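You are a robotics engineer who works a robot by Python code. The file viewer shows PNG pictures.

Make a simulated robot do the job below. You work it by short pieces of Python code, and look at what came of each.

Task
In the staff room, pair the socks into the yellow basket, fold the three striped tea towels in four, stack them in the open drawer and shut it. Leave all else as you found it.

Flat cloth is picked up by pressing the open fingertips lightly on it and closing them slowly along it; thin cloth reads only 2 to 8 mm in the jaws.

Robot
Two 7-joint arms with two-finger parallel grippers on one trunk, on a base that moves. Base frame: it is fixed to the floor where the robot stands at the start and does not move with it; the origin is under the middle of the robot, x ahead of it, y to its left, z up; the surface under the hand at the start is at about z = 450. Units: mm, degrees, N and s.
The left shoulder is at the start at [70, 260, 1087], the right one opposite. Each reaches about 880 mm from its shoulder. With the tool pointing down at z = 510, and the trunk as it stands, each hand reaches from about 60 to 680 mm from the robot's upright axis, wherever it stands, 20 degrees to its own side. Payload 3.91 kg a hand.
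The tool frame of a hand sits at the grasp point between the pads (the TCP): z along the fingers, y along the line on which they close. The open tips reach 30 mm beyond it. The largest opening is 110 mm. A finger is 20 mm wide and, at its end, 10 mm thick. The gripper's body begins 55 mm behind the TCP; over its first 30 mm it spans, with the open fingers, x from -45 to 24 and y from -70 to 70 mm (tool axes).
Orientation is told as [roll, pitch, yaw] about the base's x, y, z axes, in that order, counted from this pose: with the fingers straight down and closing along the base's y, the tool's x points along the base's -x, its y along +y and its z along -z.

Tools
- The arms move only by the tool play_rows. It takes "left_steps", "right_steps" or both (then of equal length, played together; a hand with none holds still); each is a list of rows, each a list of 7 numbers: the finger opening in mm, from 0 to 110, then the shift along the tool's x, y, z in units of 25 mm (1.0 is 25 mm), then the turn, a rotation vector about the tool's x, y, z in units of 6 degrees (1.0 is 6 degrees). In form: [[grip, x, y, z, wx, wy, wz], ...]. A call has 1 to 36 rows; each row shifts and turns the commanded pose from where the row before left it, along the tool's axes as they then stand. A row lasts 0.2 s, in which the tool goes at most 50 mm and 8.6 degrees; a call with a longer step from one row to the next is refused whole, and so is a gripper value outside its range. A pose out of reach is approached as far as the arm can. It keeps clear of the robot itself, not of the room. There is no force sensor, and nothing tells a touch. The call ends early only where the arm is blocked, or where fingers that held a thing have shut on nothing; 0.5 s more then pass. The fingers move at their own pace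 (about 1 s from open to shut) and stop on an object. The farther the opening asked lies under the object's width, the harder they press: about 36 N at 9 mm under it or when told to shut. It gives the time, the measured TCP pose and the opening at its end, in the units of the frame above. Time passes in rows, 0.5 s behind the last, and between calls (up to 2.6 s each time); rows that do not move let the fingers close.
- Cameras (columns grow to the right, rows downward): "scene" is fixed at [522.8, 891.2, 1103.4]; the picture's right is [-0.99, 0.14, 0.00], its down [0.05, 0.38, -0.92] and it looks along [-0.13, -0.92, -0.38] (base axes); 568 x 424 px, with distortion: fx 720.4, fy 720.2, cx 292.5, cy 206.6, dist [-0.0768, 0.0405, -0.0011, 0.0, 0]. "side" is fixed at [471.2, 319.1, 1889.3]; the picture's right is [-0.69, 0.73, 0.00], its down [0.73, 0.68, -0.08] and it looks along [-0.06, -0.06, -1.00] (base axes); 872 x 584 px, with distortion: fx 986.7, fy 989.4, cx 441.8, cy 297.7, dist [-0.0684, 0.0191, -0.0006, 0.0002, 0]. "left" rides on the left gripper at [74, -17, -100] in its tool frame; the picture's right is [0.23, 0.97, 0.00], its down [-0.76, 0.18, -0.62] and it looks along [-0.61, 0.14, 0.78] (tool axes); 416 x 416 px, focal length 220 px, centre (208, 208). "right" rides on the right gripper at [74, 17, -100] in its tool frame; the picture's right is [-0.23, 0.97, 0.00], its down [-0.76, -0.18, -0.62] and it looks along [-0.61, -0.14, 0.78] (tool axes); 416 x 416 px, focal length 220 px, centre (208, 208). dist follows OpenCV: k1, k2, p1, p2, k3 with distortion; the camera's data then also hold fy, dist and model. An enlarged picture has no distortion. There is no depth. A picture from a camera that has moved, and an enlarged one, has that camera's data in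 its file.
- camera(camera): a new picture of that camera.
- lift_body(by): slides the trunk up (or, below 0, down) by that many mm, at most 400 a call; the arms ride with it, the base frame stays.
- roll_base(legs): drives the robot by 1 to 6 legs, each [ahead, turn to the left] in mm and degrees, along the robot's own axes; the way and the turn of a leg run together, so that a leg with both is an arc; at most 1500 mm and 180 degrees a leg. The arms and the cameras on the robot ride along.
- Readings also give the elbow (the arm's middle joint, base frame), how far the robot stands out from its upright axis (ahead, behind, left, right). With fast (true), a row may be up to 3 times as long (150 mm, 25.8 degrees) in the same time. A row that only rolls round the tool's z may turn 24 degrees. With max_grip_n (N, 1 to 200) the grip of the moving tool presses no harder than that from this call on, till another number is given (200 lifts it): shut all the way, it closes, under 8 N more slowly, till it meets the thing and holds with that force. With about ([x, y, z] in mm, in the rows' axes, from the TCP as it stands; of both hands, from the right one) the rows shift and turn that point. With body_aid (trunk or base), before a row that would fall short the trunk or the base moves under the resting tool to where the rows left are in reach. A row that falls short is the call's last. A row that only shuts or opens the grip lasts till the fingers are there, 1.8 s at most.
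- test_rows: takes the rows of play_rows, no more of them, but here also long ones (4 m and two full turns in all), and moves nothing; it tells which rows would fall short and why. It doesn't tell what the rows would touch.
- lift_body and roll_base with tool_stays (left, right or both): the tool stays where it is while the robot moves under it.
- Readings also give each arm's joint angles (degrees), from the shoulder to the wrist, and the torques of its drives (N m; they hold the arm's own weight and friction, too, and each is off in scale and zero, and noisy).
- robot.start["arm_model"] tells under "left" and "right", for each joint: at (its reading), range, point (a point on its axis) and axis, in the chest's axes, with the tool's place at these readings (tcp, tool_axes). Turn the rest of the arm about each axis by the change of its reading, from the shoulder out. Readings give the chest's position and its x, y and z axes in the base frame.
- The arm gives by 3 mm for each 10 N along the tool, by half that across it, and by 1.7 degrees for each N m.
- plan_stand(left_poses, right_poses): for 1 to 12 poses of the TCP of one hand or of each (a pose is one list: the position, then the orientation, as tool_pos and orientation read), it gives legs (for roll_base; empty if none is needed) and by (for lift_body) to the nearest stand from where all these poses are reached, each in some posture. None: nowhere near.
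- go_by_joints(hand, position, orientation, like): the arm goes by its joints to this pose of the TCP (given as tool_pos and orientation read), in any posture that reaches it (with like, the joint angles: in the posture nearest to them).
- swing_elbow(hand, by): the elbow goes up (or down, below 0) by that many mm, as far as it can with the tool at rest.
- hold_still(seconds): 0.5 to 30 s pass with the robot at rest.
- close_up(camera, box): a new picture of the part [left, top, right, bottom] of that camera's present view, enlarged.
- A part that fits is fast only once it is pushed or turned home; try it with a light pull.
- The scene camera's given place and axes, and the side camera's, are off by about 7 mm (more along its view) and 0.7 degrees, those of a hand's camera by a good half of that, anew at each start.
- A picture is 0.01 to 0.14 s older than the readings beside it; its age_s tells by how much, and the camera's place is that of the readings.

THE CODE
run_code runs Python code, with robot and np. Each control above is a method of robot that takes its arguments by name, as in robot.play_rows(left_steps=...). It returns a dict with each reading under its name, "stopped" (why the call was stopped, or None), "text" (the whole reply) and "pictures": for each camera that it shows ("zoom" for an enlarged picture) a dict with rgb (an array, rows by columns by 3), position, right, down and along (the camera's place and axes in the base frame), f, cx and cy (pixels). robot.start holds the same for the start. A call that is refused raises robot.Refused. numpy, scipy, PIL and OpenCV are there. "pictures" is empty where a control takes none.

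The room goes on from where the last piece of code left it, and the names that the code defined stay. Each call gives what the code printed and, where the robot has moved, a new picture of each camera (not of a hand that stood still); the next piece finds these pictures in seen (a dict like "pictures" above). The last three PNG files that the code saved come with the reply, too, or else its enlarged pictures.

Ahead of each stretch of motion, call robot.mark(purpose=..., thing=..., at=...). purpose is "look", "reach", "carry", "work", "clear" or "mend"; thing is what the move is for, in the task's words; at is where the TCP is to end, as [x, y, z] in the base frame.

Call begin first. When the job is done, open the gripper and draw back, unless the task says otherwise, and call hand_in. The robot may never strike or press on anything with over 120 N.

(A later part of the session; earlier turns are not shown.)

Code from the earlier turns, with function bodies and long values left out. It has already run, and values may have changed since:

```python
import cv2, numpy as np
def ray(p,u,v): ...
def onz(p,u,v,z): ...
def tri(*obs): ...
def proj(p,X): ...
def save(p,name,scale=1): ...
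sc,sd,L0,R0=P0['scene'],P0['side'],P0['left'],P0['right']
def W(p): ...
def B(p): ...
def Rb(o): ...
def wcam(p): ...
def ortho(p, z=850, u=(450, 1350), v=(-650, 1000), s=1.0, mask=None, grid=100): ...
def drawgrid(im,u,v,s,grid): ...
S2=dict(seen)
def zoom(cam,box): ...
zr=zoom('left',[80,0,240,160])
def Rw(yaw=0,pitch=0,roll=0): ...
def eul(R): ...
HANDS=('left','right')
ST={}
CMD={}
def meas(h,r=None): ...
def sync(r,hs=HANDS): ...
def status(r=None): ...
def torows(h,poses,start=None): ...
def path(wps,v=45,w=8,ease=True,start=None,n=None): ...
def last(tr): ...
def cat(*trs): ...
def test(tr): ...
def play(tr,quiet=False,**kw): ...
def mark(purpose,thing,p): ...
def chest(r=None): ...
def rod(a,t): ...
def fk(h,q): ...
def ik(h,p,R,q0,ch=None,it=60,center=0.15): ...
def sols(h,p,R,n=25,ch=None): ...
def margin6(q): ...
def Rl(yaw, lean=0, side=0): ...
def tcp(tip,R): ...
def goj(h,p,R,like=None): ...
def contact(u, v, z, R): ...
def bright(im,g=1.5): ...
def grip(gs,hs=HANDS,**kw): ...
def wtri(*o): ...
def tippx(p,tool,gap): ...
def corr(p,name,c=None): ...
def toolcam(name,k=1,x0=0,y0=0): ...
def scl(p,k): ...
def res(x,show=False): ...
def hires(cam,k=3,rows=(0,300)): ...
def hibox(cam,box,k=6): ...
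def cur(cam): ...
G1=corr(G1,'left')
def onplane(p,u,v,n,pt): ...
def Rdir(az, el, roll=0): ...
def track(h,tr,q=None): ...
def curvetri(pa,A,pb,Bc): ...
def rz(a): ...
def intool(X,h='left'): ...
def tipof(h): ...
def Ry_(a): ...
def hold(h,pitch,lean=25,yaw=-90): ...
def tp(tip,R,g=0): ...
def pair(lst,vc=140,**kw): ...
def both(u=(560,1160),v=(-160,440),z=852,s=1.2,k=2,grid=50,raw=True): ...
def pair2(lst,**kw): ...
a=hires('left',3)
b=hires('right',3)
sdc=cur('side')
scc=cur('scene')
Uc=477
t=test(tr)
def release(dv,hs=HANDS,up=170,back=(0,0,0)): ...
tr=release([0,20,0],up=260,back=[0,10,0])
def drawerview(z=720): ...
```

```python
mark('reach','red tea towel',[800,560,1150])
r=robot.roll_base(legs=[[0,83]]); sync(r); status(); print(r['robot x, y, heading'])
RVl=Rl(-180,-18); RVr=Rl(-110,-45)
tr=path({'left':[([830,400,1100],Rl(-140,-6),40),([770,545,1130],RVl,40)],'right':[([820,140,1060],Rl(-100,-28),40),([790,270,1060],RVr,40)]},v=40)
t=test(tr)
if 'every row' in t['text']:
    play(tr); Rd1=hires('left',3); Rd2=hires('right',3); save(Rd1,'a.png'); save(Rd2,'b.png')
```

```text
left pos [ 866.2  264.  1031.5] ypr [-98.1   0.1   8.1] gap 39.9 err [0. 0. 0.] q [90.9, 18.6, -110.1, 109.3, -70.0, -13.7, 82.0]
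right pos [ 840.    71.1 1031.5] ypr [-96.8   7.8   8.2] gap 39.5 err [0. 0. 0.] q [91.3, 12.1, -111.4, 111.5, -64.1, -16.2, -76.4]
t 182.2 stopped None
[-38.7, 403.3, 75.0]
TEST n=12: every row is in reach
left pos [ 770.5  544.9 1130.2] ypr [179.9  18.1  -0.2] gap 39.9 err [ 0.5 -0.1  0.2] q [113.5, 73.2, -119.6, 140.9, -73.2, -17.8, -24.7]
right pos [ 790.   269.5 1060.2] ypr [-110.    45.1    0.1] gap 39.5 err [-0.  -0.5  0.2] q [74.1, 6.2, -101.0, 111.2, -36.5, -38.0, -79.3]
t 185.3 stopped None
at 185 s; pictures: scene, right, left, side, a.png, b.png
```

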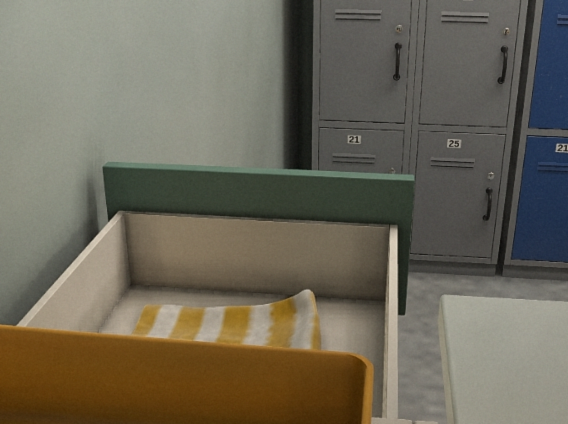

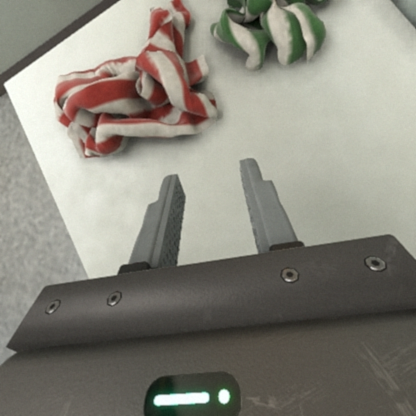

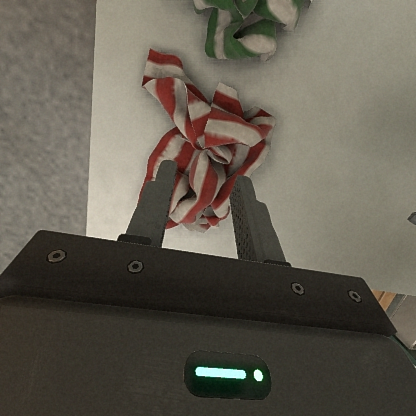

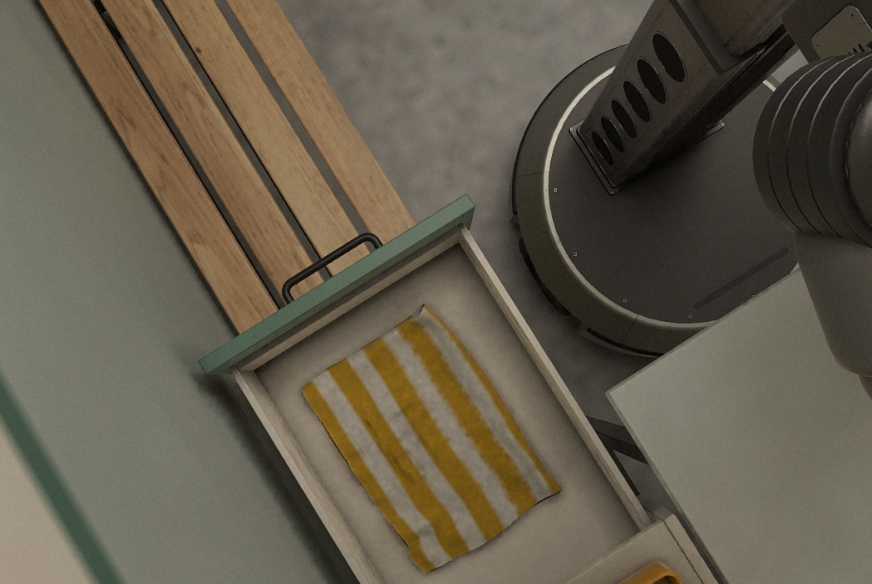

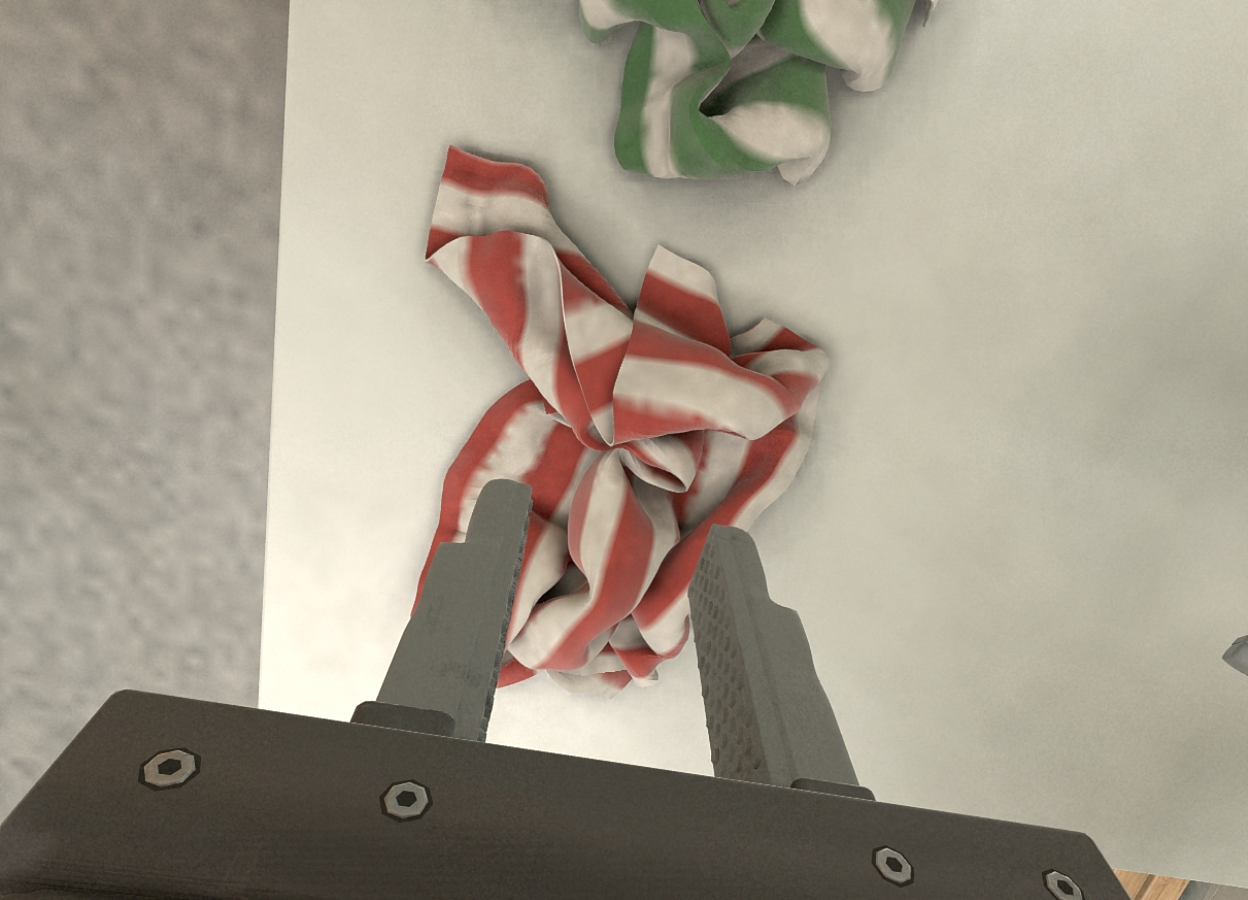

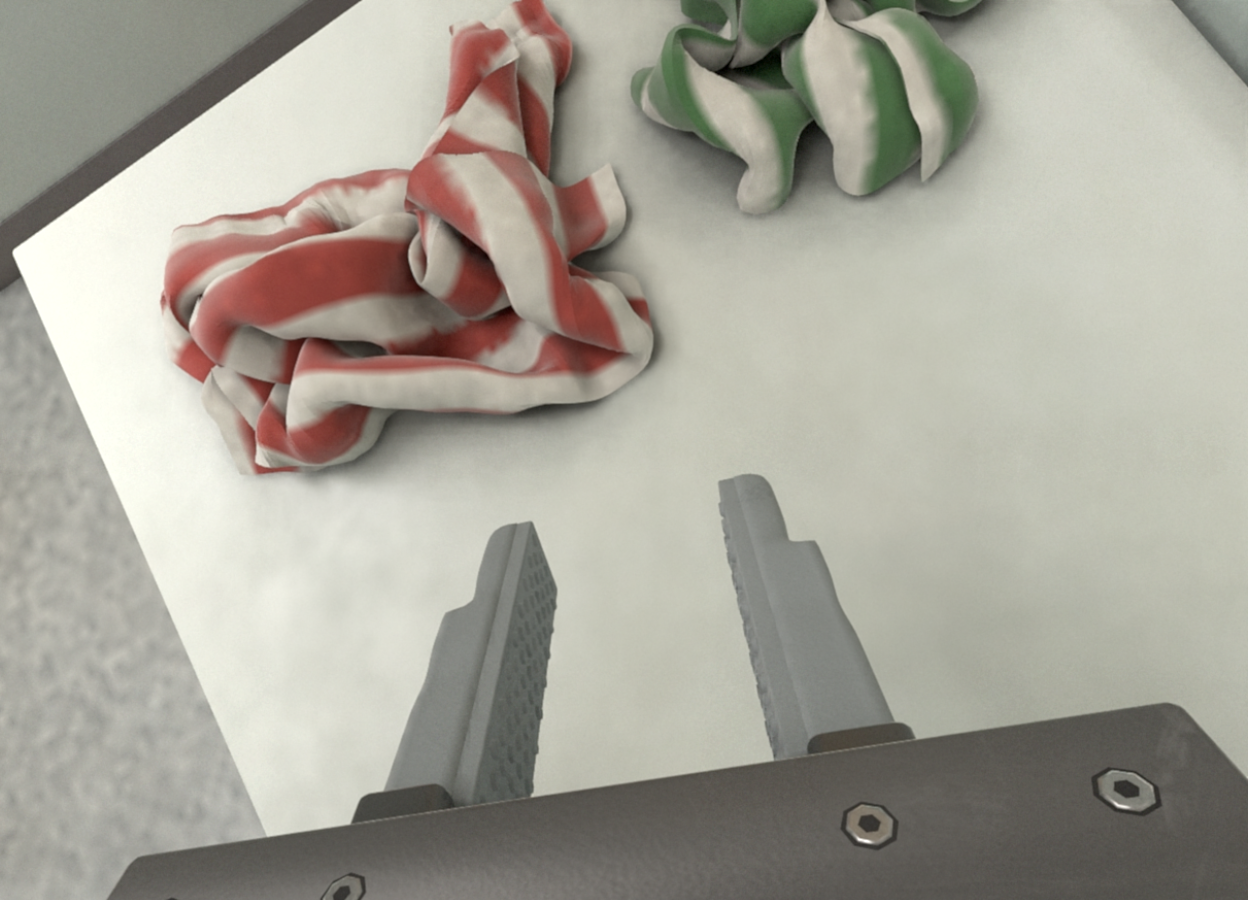

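```python
Rd3=hibox('left',[130,35,285,175],6); save(Rd3,'a.png')
Rd4=hibox('right',[120,0,230,125],6); save(Rd4,'b.png')
print('white',wtri((Rd1,659,244),(Rd2,609,165)))
for z in (852,862): print(z,W(onz(Rd1,450,146,z)))
print('green white corner',wtri((G1,693,711),(Rd2,923,183)))
```

```text
white (array([887.2, 527.5, 851.8]), [0.3, 0.3])
852 [904.1 639.6 852. ]
862 [901.8 637.7 862. ]
green white corner (array([1009.5,  419. ,  855.6]), [0.4, 0.4])
at 185 s; pictures: a.png, b.png
```

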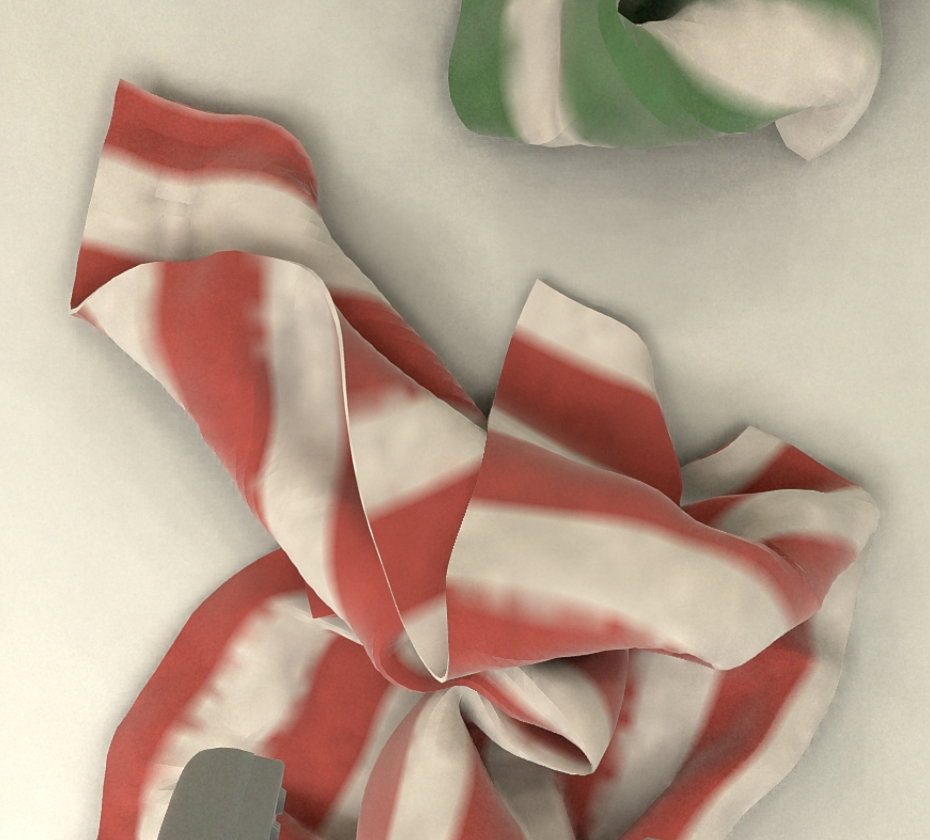

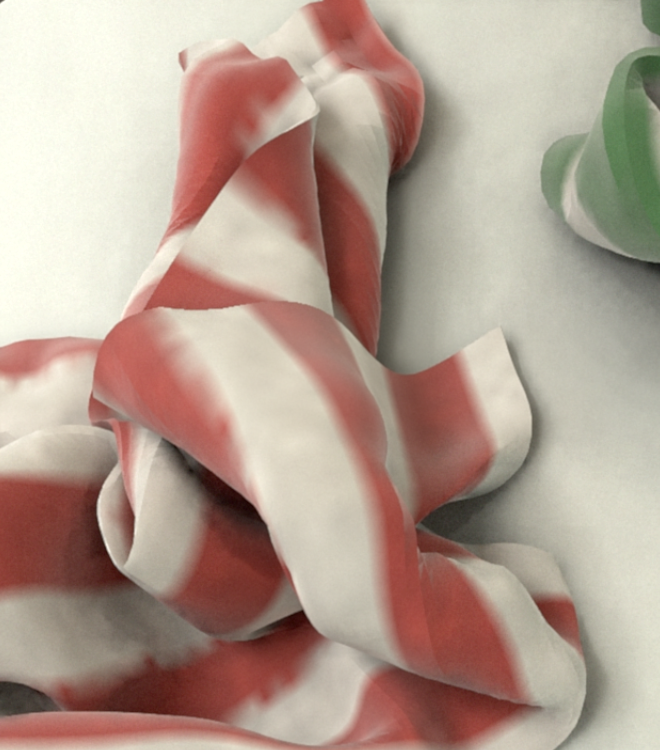

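```python
print('red corner',wtri((Rd3,121,79),(corr(scl(zr,1.2),'left'),880-499,450)))
save(ortho(Rd3,z=855,u=(780,940),v=(450,680),s=4.5,grid=20),'a.png')
mark('reach','red tea towel (corners)',[865,512,880])
r=robot.roll_base(legs=[[0,35],[85,0]]); sync(r); status(); print(r['robot x, y, heading'],chest()[0])
```

```text
red corner (array([910.8, 644.2, 824. ]), [0.7, 0.7])
left pos [ 538.6  743.4 1129.2] ypr [-145.    18.    -0.2] gap 39.9 err [0. 0. 0.] q [113.4, 73.0, -119.5, 140.8, -73.2, -17.8, -24.6]
right pos [ 712.5  529.8 1059.7] ypr [-75.  45.   0.] gap 39.5 err [0. 0. 0.] q [74.1, 6.2, -100.9, 111.0, -36.5, -37.9, -79.3]
t 188.7 stopped None
[-68.6, 488.9, 109.6] [ 454.1  189.4 1386.6]
at 189 s; pictures: scene, right, left, side, a.png
```

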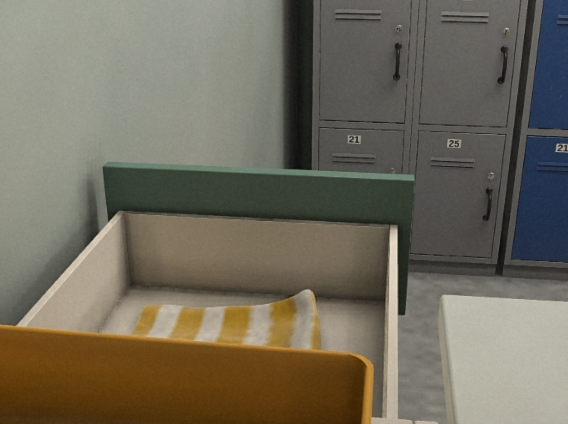

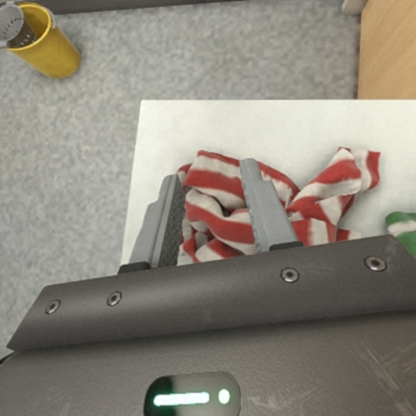

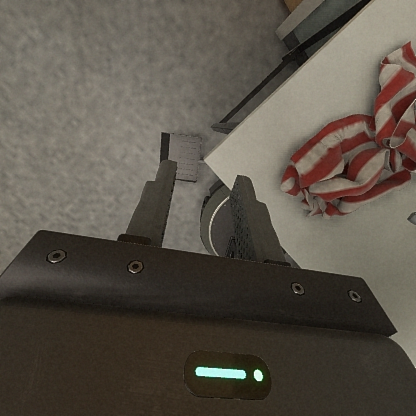

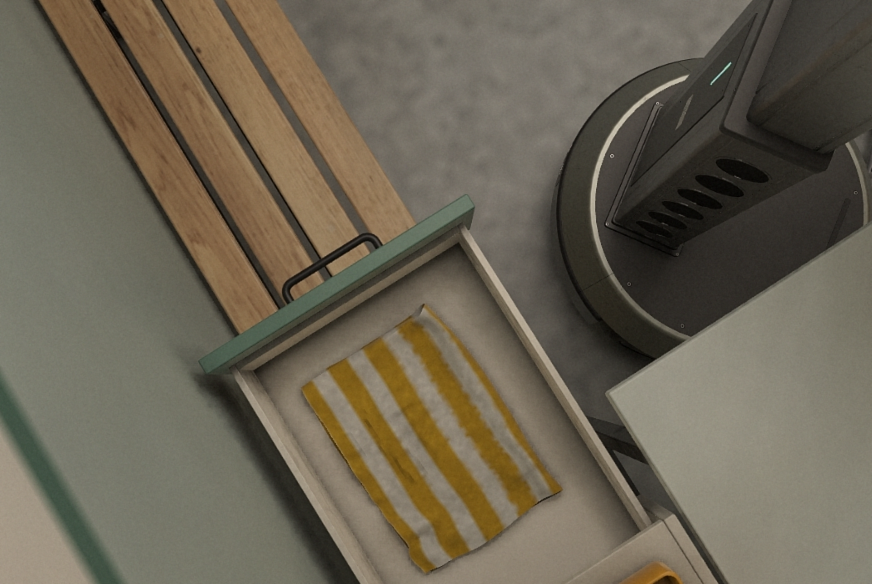

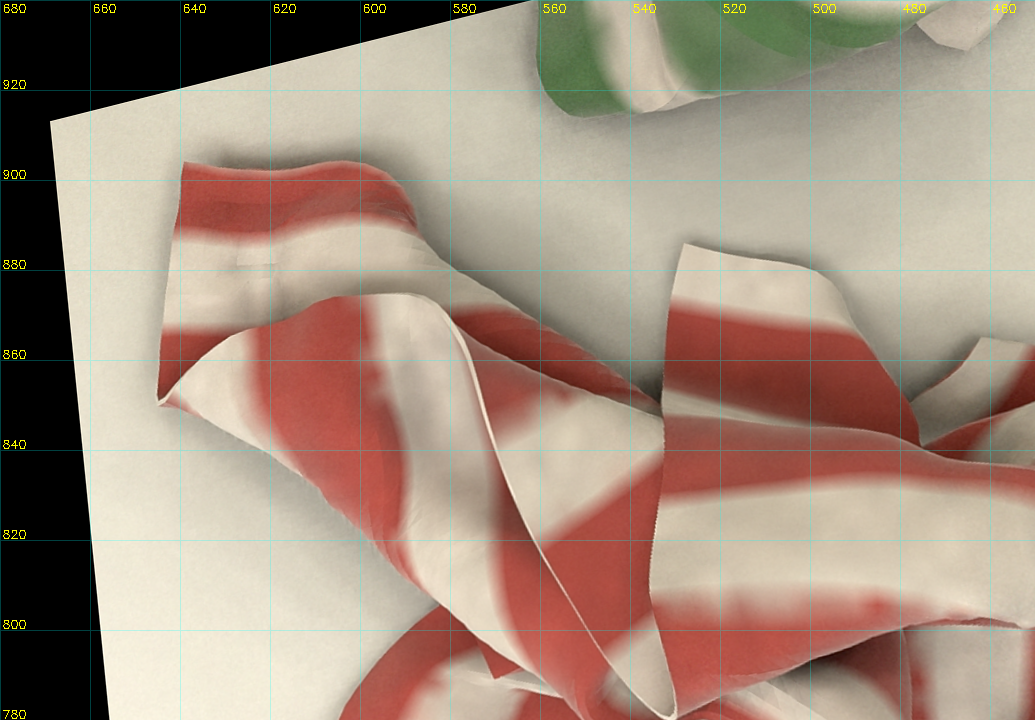

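```python
Rd5=hibox('right',[300,130,400,250],6); save(Rd5,'a.png',1.3)
```

```text
at 189 s; pictures: a.png
```

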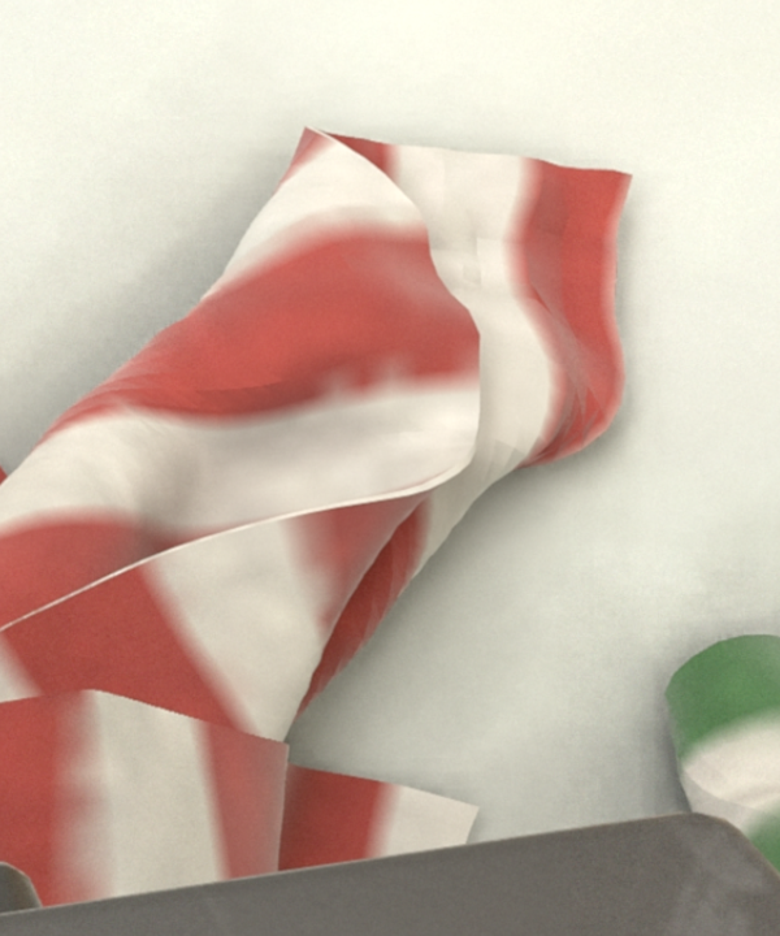

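```python
k=1.3
print('corner',wtri((Rd3,121,79),(Rd5,632/k,174/k)))
print('kink',wtri((Rd3,71,313),(Rd5,306/k,127/k)))
print('white',wtri((Rd3,538,279),(Rd5,479/k,806/k)))
print('over red/white 1',wtri((Rd3,163,263),(Rd5,429/k,235/k)))
print('over red/white 2',wtri((Rd3,262,256),(Rd5,479/k,378/k)))
curvetri(Rd3,[(170,103),(220,113),(265,119),(300,148),(317,195)],Rd5,np.array([(632,174),(617,240),(617,290),(625,375),(612,425),(570,455),(520,468)])/k)
```

```text
corner (array([901.5, 636.6, 866.3]), [0.1, 0.1])
kink (array([848.7, 641.6, 870. ]), [0.0, 0.0])
white (array([885.5, 527.9, 857.9]), [0.1, 0.1])
over red/white 1 (array([863.1, 619. , 882.8]), [0.0, 0.0])
over red/white 2 (array([869.9, 595.7, 885.1]), [0.6, 0.6])
(170, 103) [474.6 185. ] (array([899.3, 624.7, 866.8]), [0.0, 0.0])
(220, 113) [476.1 238.5] (array([900.2, 612.9, 866.2]), [0.0, 0.0])
(265, 119) [480.7 287.8] (array([901.8, 602.1, 865.5]), [0.0, 0.0])
(300, 148) [471.6 323.6] (array([896.2, 592.3, 873.1]), [0.0, 0.0])
(317, 195) [461.7 333.4] (array([883.4, 585.2, 893.6]), [0.0, 0.0])
at 189 s; pictures: none, as the robot has not moved
```

```python
RLr=Rw(-138); RRr=Rw(-145)
cR=np.array([902.5,637.5,0]); dR_=np.array([-0.743,-0.669,0]); gl=cR+dR_*19
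tr=path({'left':[([720,740,1080],Rl(-140,-8),60),(contact(gl[0],gl[1],915,RLr),RLr,60)],
         'right':[([750,460,1040],Rl(-105,-25),32),([805,420,1010],Rl(-140,-5),32)]},v=40)
t=test(tr)
if 'every row' in t['text']:
    play(tr); Rd6=hires('left',3); save(Rd6,'a.png'); save(ortho(Rd6,z=862,u=(820,940),v=(490,680),s=5,grid=20),'b.png')
```

```text
TEST n=12: every row is in reach
left pos [887.6 623.4 945.5] ypr [-137.8    0.3   -0. ] gap 59.8 err [-0.8 -1.4  0.5] q [81.8, 2.8, -118.6, 55.6, -61.0, 8.5, -25.1]
right pos [ 804.   418.8 1010.4] ypr [-139.9    5.2   -0.1] gap 31.8 err [-1.  -1.2  0.4] q [87.9, -1.5, -111.8, 104.1, -70.1, -12.4, 9.1]
t 191.9 stopped None
at 192 s; pictures: scene, right, left, side, a.png, b.png
```

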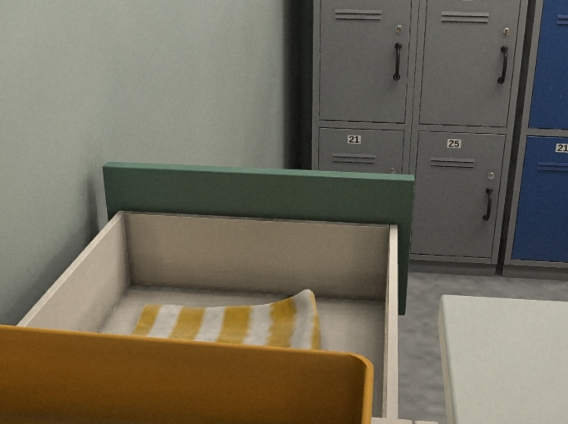

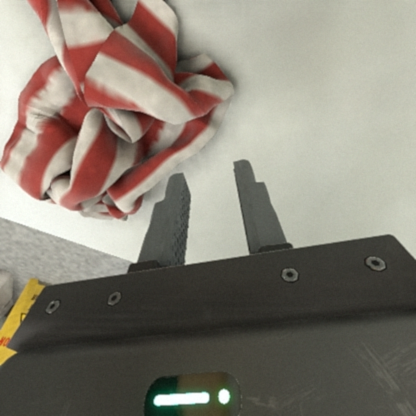

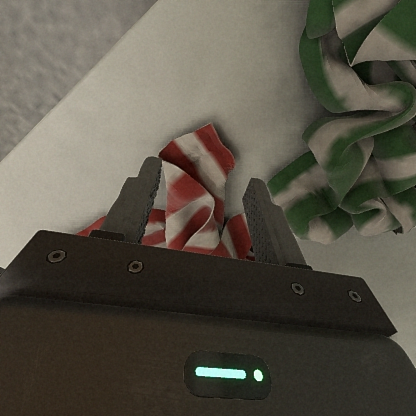

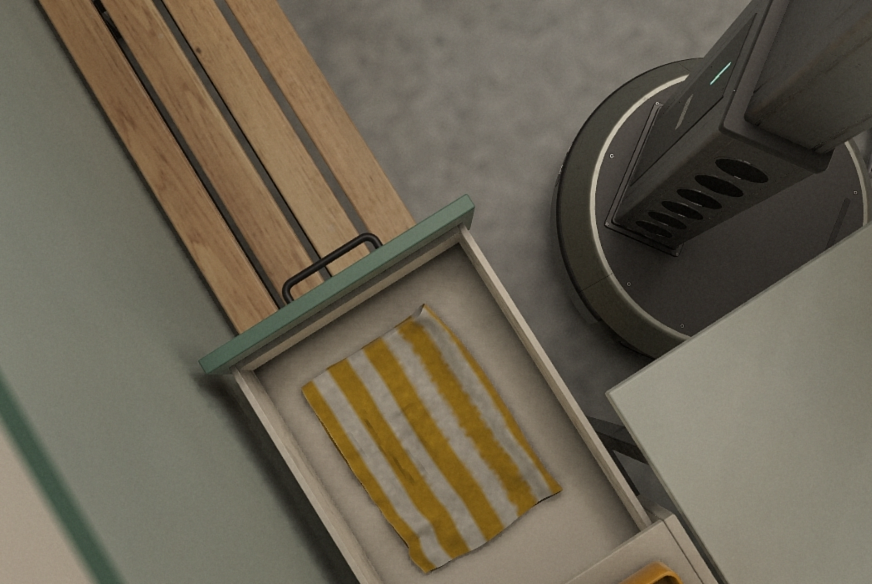

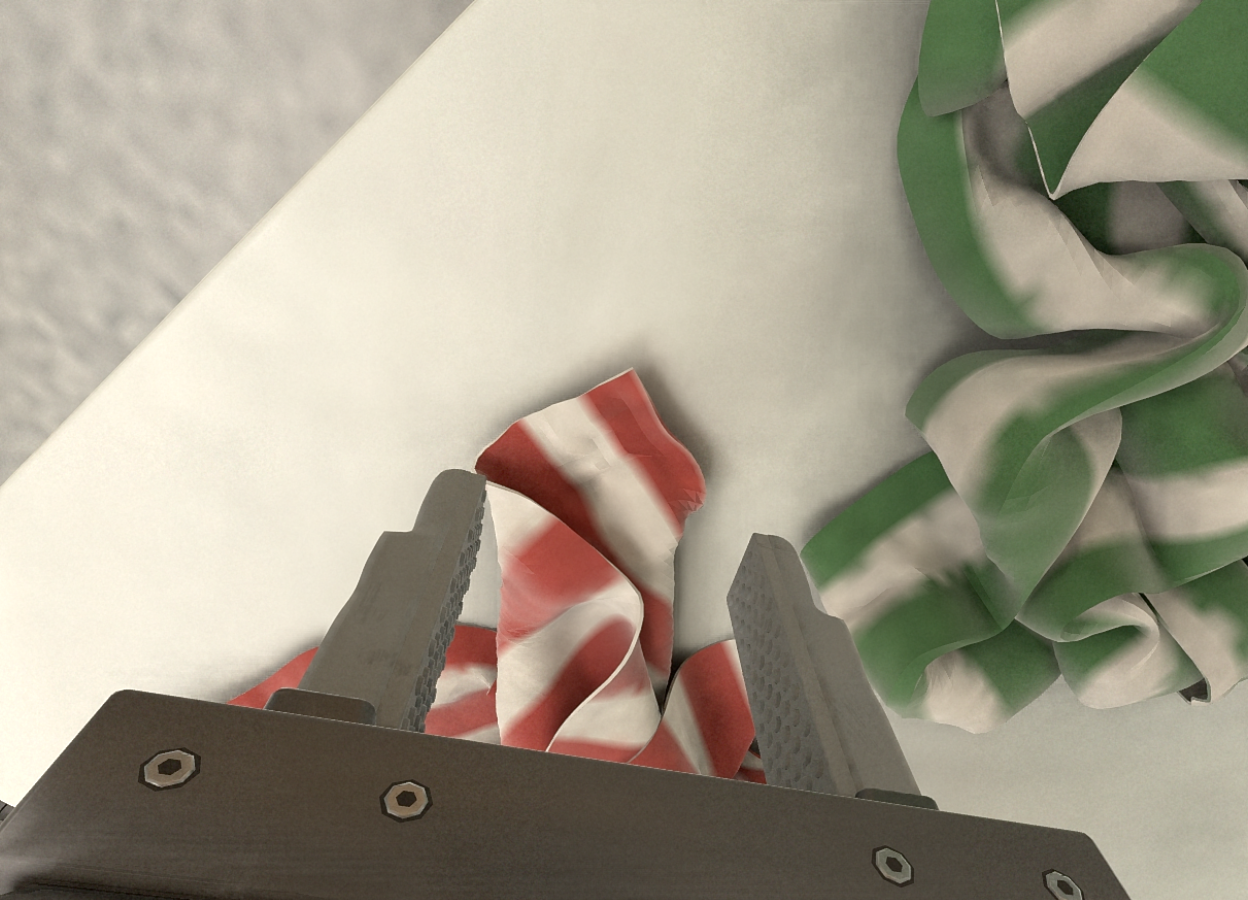

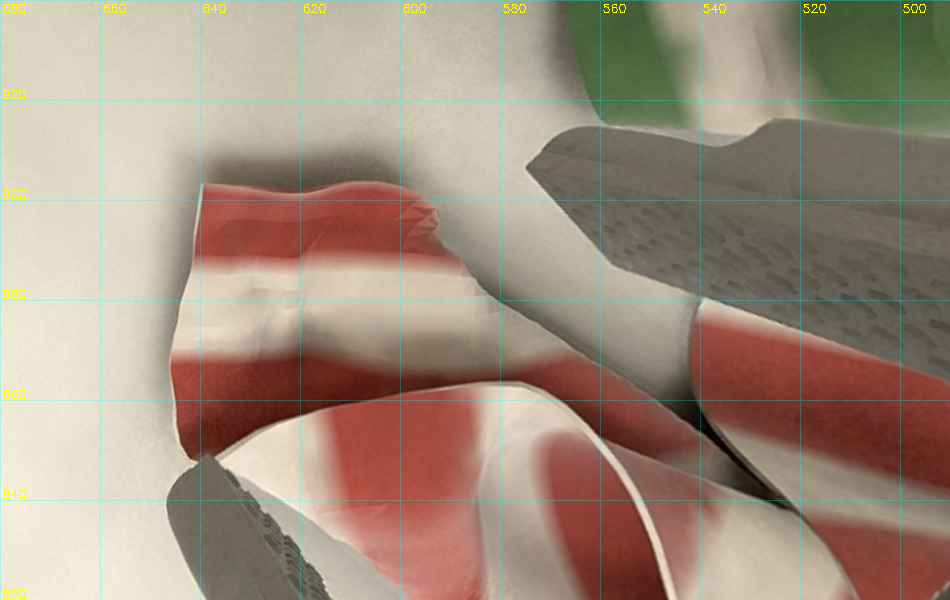

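```python
X,e=wtri((Rd6,633,368),(Rd5,632/1.3,174/1.3)); print(X,e, wtri((Rd6,633,368),(Rd3,121,79)))
sync(ST['r'])
gl=np.array([903,639.3,0])+dR_*20; g=contact(gl[0],gl[1],851,RLr)
mark('reach','red tea towel (red corner)',g)
play(path({'left':[(g+[0,0,14],RLr,60),(g,RLr,60)]},v=[20,7]))
z0=hibox('left',[130,110,290,230],4)
mark('work','red tea towel (pinch corner)',g); grip([42,24,0,0],['left'])
z=hibox('left',[130,110,290,230],4); save(np.hstack([z0['rgb'],z['rgb']]),'a.png')
```

```text
[903.7 638.8 861.4] [0.6, 0.6] (array([903.1, 638.4, 858.5]), [0.2, 0.2])
left pos [888.7 626.  881.6] ypr [-138.3   -0.2   -0.2] gap 59.8 err [0.6 0.1 0.6] q [73.9, -3.0, -123.9, 39.2, -56.2, 13.4, -31.6]
right pos [ 803.5  418.8 1010.5] ypr [-139.9    5.2   -0.1] gap 31.8 err [-0.5 -0.   0.1] q [87.9, -1.5, -111.9, 104.1, -70.0, -12.4, 9.1]
t 193.6 stopped None
left pos [888.6 626.8 881.8] ypr [-138.3   -0.6    0.1] gap 10.8 err [0.4 0.9 0.8] q [73.9, -2.9, -123.8, 38.9, -56.2, 14.0, -31.9]
right pos [ 803.6  418.9 1010.4] ypr [-139.9    5.2   -0.1] gap 31.8 err [-0.4  0.1  0. ] q [87.9, -1.5, -111.8, 104.1, -70.1, -12.4, 9.1]
t 196.1 stopped None
at 196 s; pictures: scene, left, side, a.png
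```

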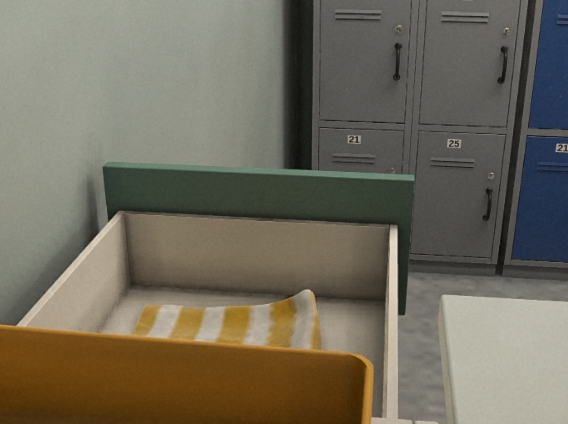

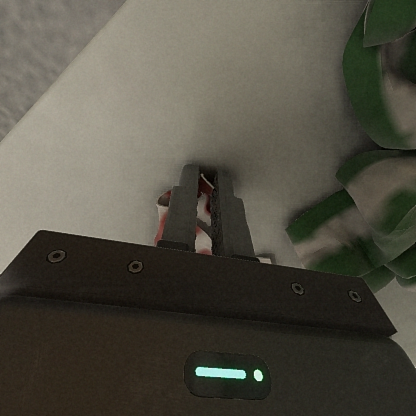

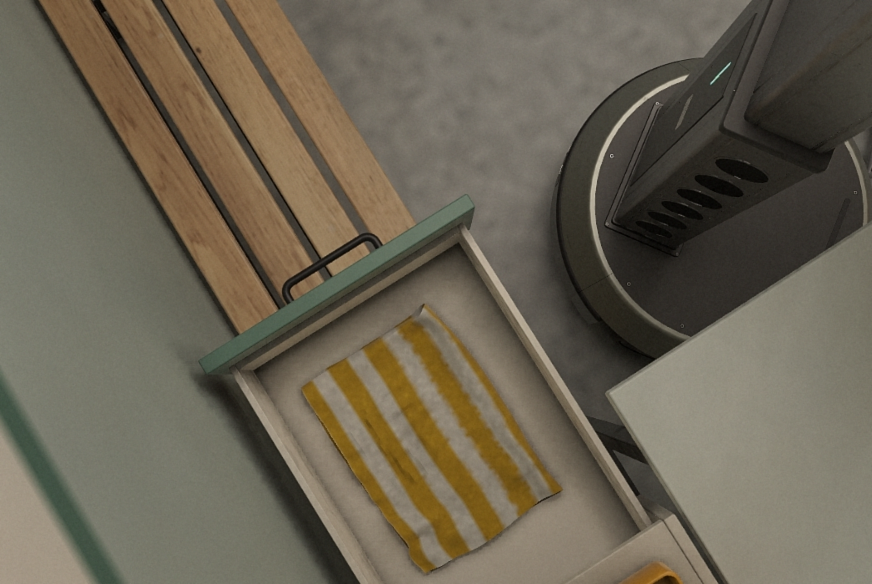

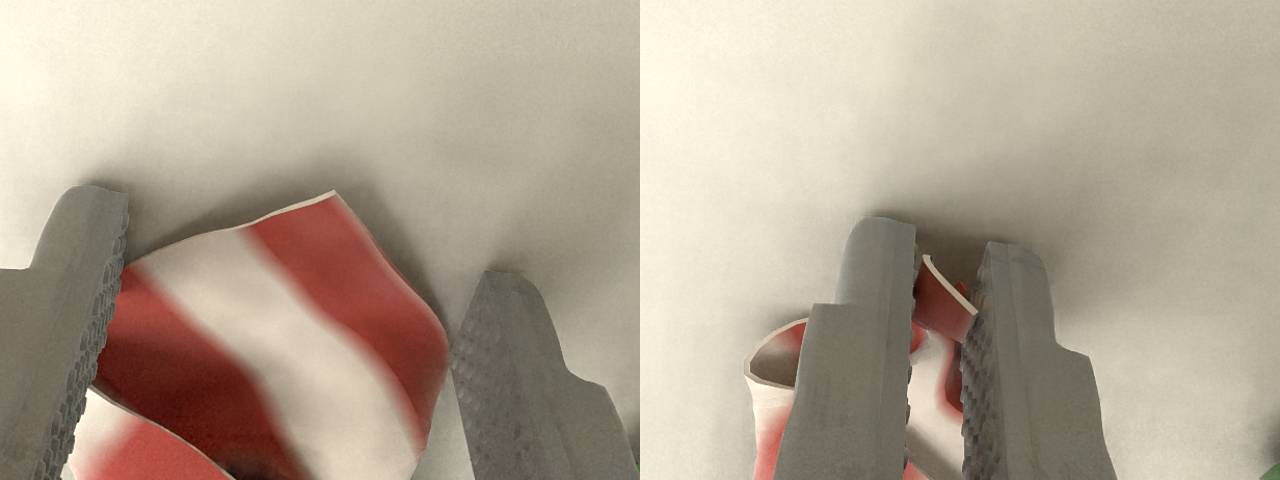

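```python
z0=hibox('left',[170,150,250,230],6)
p2=g+[-12,50,50]
mark('work','red tea towel (lift corner)',p2)
play(path({'left':[(g+[0,3,15],RLr,0),(p2,RLr,0)]},v=[8,15]))
z=hibox('left',[170,150,250,230],6); save(np.hstack([z0['rgb'],z['rgb']]),'a.png',1.3)
z=hires('right',2); save(z,'b.png')
```

```text
left pos [876.8 676.9 931.3] ypr [-138.3   -0.6    0.2] gap 10.8 err [0.7 0.9 0.3] q [80.1, 4.7, -121.4, 47.4, -59.1, 13.8, -33.6]
right pos [ 803.5  419.  1010.4] ypr [-139.9    5.2   -0.1] gap 31.8 err [-0.5  0.2  0. ] q [87.9, -1.5, -111.8, 104.1, -70.1, -12.4, 9.1]
t 197.9 stopped None
at 198 s; pictures: scene, left, side, a.png, b.png
```

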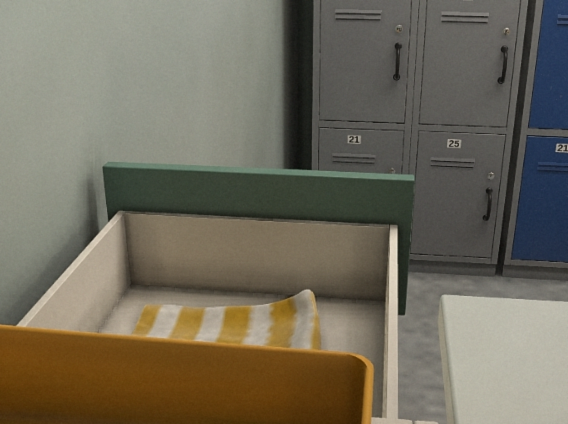

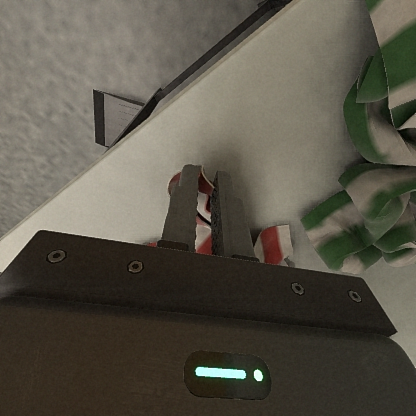

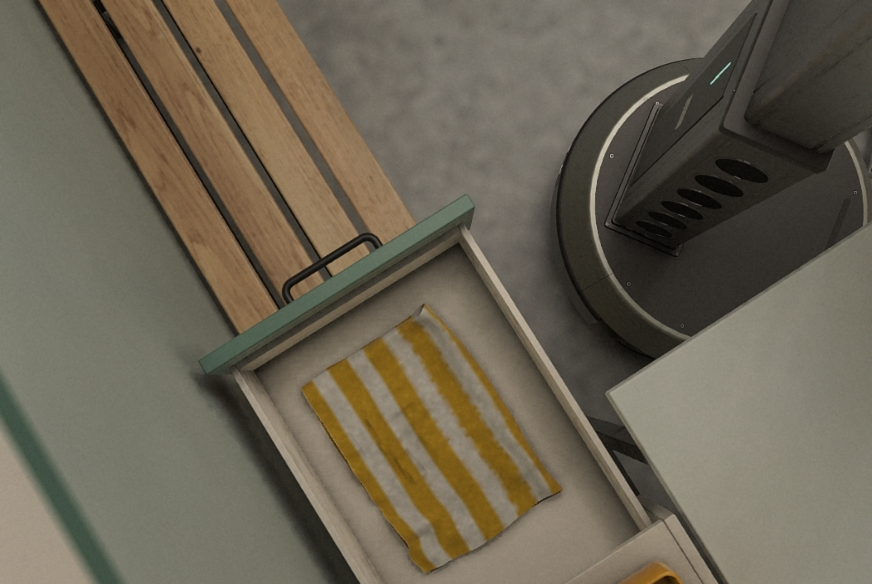

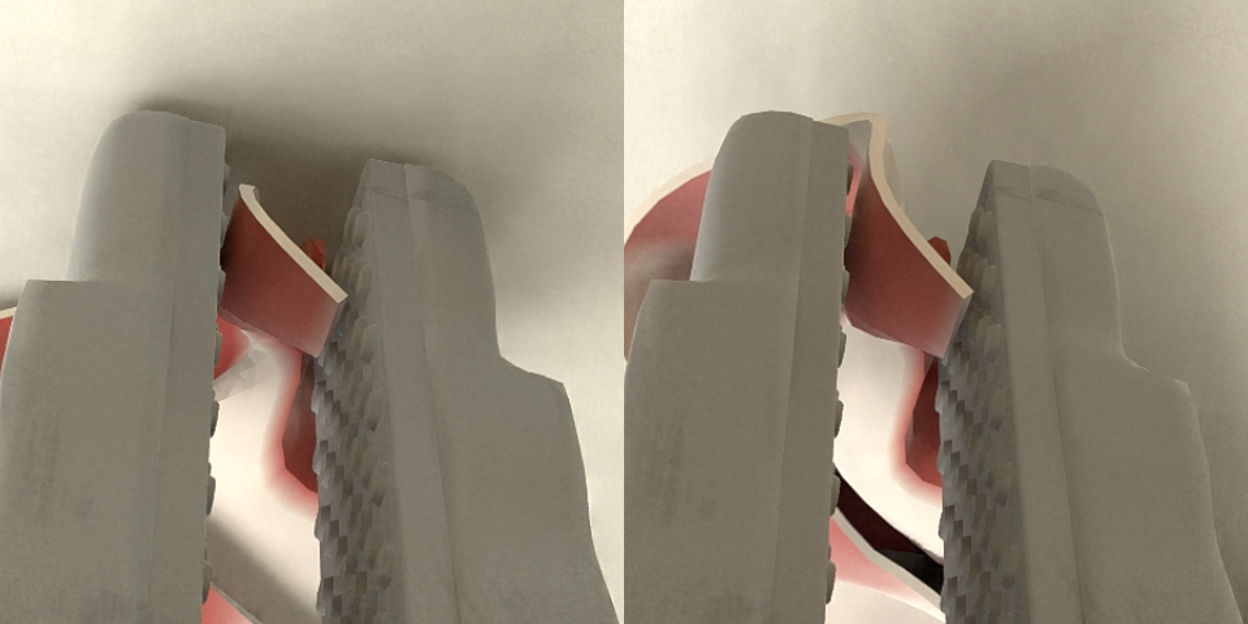

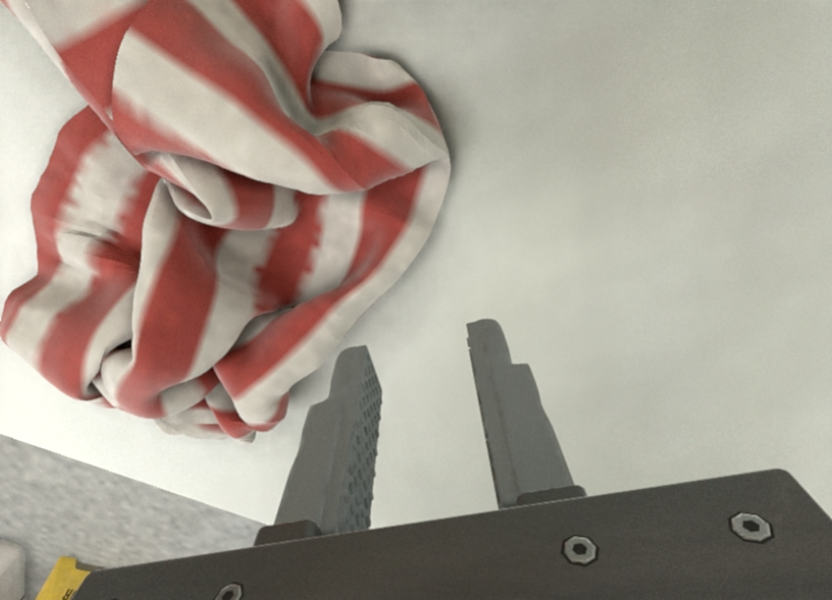

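```python
sync(ST['r'],['right'])
hv=contact(872,520,925,RRr)
tr=path({'right':[([850,480,990],RRr,32),(hv,RRr,32)]},v=30)
t=test(tr)
if 'every row' in t['text']:
    mark('reach','red tea towel (white corner)',hv); play(tr); Rd7=hibox('right',[110,50,310,230],5); save(Rd7,'a.png'); save(ortho(Rd7,z=853,u=(810,930),v=(450,600),s=5,grid=20),'b.png')
```

```text
TEST n=6: every row is in reach
left pos [877.1 676.4 931.3] ypr [-138.3   -0.5    0.1] gap 10.8 err [1.  0.5 0.3] q [80.1, 4.6, -121.4, 47.3, -59.1, 13.8, -33.6]
right pos [872.1 520.2 954.4] ypr [-145.    -0.3    0.1] gap 31.8 err [ 0.1  0.2 -0.6] q [81.4, -13.1, -117.5, 56.7, -64.2, 6.7, -17.2]
t 200.0 stopped None
at 200 s; pictures: scene, right, side, a.png, b.png
```

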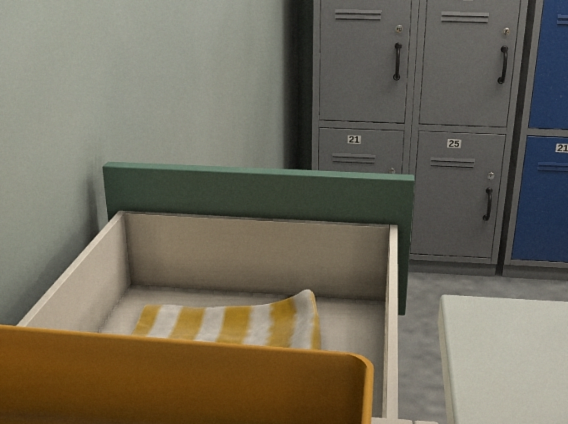

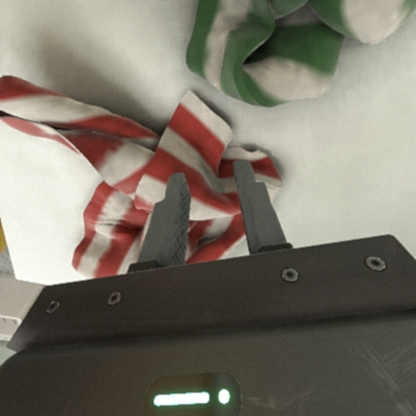

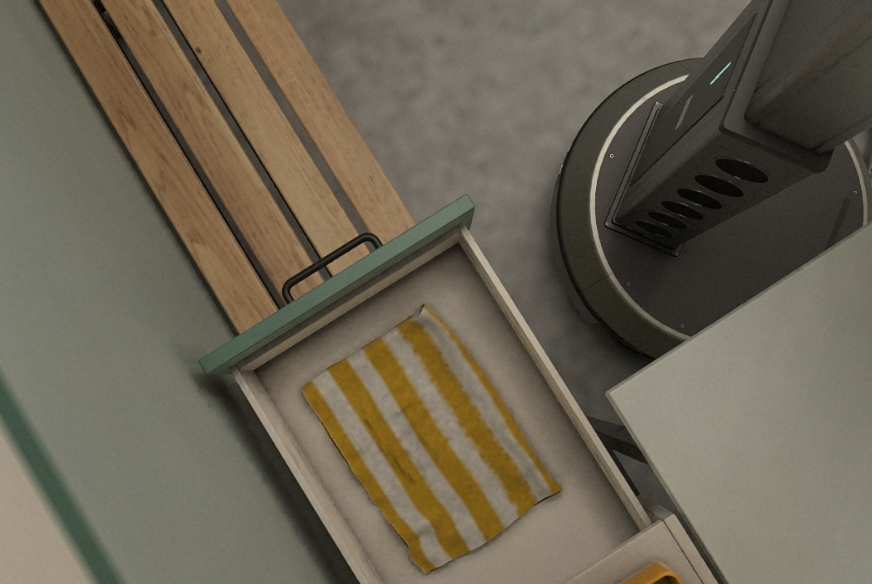

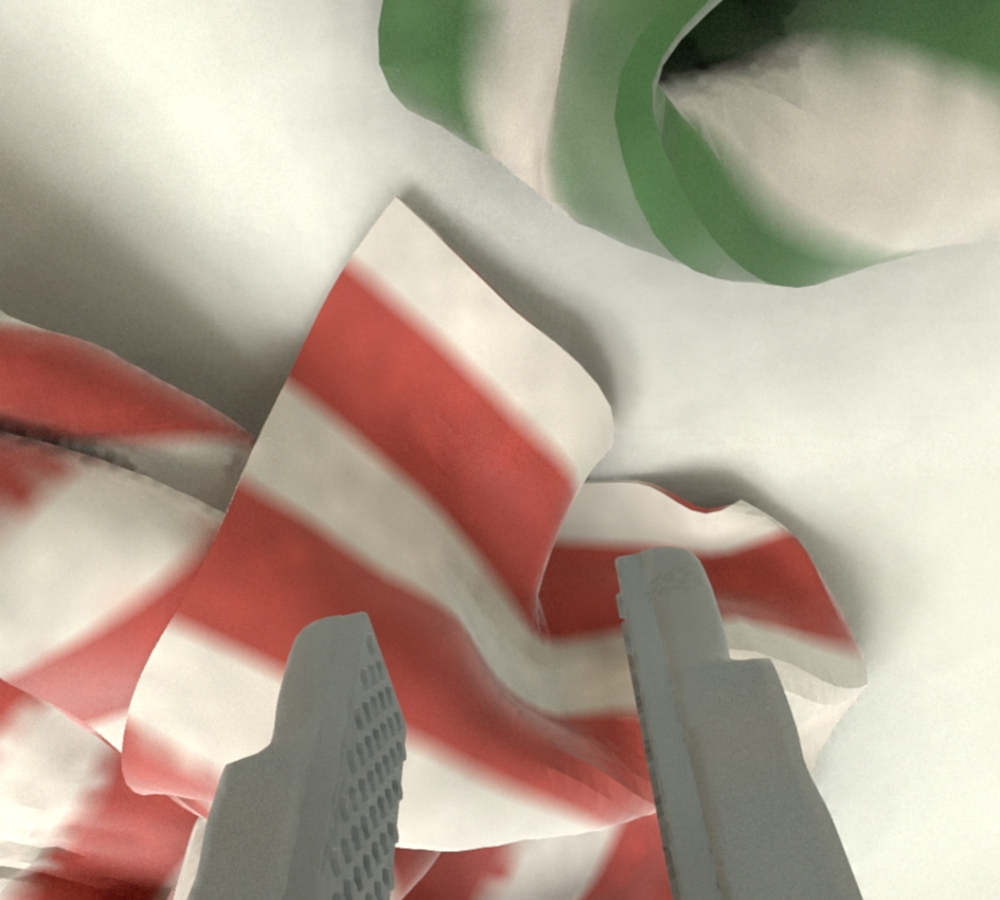

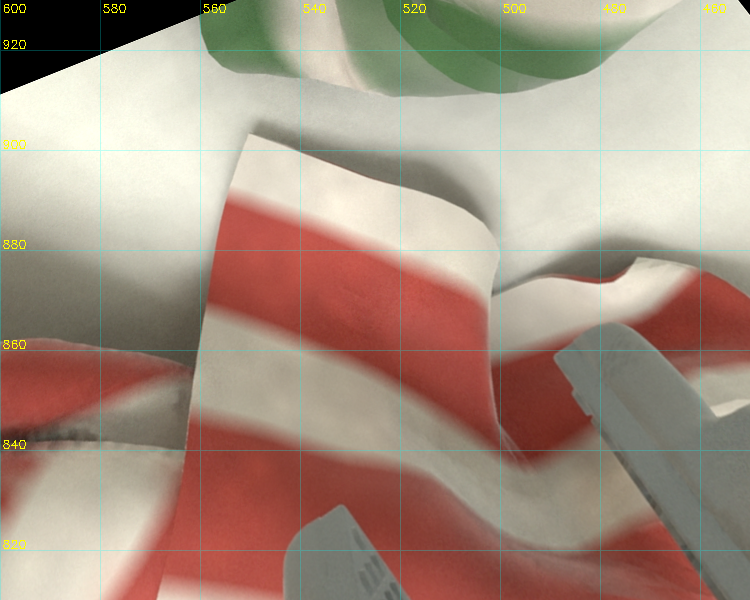

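```python
sync(ST['r'])
RRr=Rw(-151); g=contact(875.5,534.5,849,RRr); RL3=Rl(-115,6); pl=tcp(tipof('left')+[0,3,0],RL3)
tr=path({'right':[(g+[0,0,40],RRr,32),(g+[0,0,13],RRr,32),(g,RRr,32)],'left':[(pl,RL3,0),(pl,RL3,0),(pl,RL3,0)]},v=[20,18,6])
t=test(tr)
if 'every row' in t['text']:
    mark('reach','red tea towel (white corner)',g); play(tr)
    z0=hibox('right',[130,110,290,230],4)
    mark('work','red tea towel (pinch corner)',g); grip([24,14,0,0],['right'])
    z=hibox('right',[130,110,290,230],4); save(np.hstack([z0['rgb'],z['rgb']]),'a.png')
```

```text
TEST n=8: every row is in reach
left pos [877.3 681.8 931.8] ypr [-114.8   -5.6    0.1] gap 10.8 err [-1.  -0.2  0.7] q [77.1, 1.0, -118.7, 32.0, -64.8, 21.6, -21.6]
right pos [875.9 534.7 882.2] ypr [-151.     0.     0.1] gap 31.8 err [0.4 0.2 3.2] q [70.3, -22.5, -126.9, 29.8, -59.1, 14.3, -22.3]
t 201.8 stopped None
left pos [877.4 681.8 931.7] ypr [-114.8   -5.6    0.1] gap 10.8 err [-0.9 -0.3  0.6] q [77.1, 1.0, -118.7, 32.1, -64.8, 21.6, -21.6]
right pos [876.3 534.5 882.3] ypr [-150.8    0.2    0.2] gap 2.4 err [0.8 0.  3.3] q [70.4, -22.3, -126.5, 30.4, -59.1, 13.6, -22.3]
t 203.3 stopped None
at 203 s; pictures: scene, right, left, side, a.png
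```

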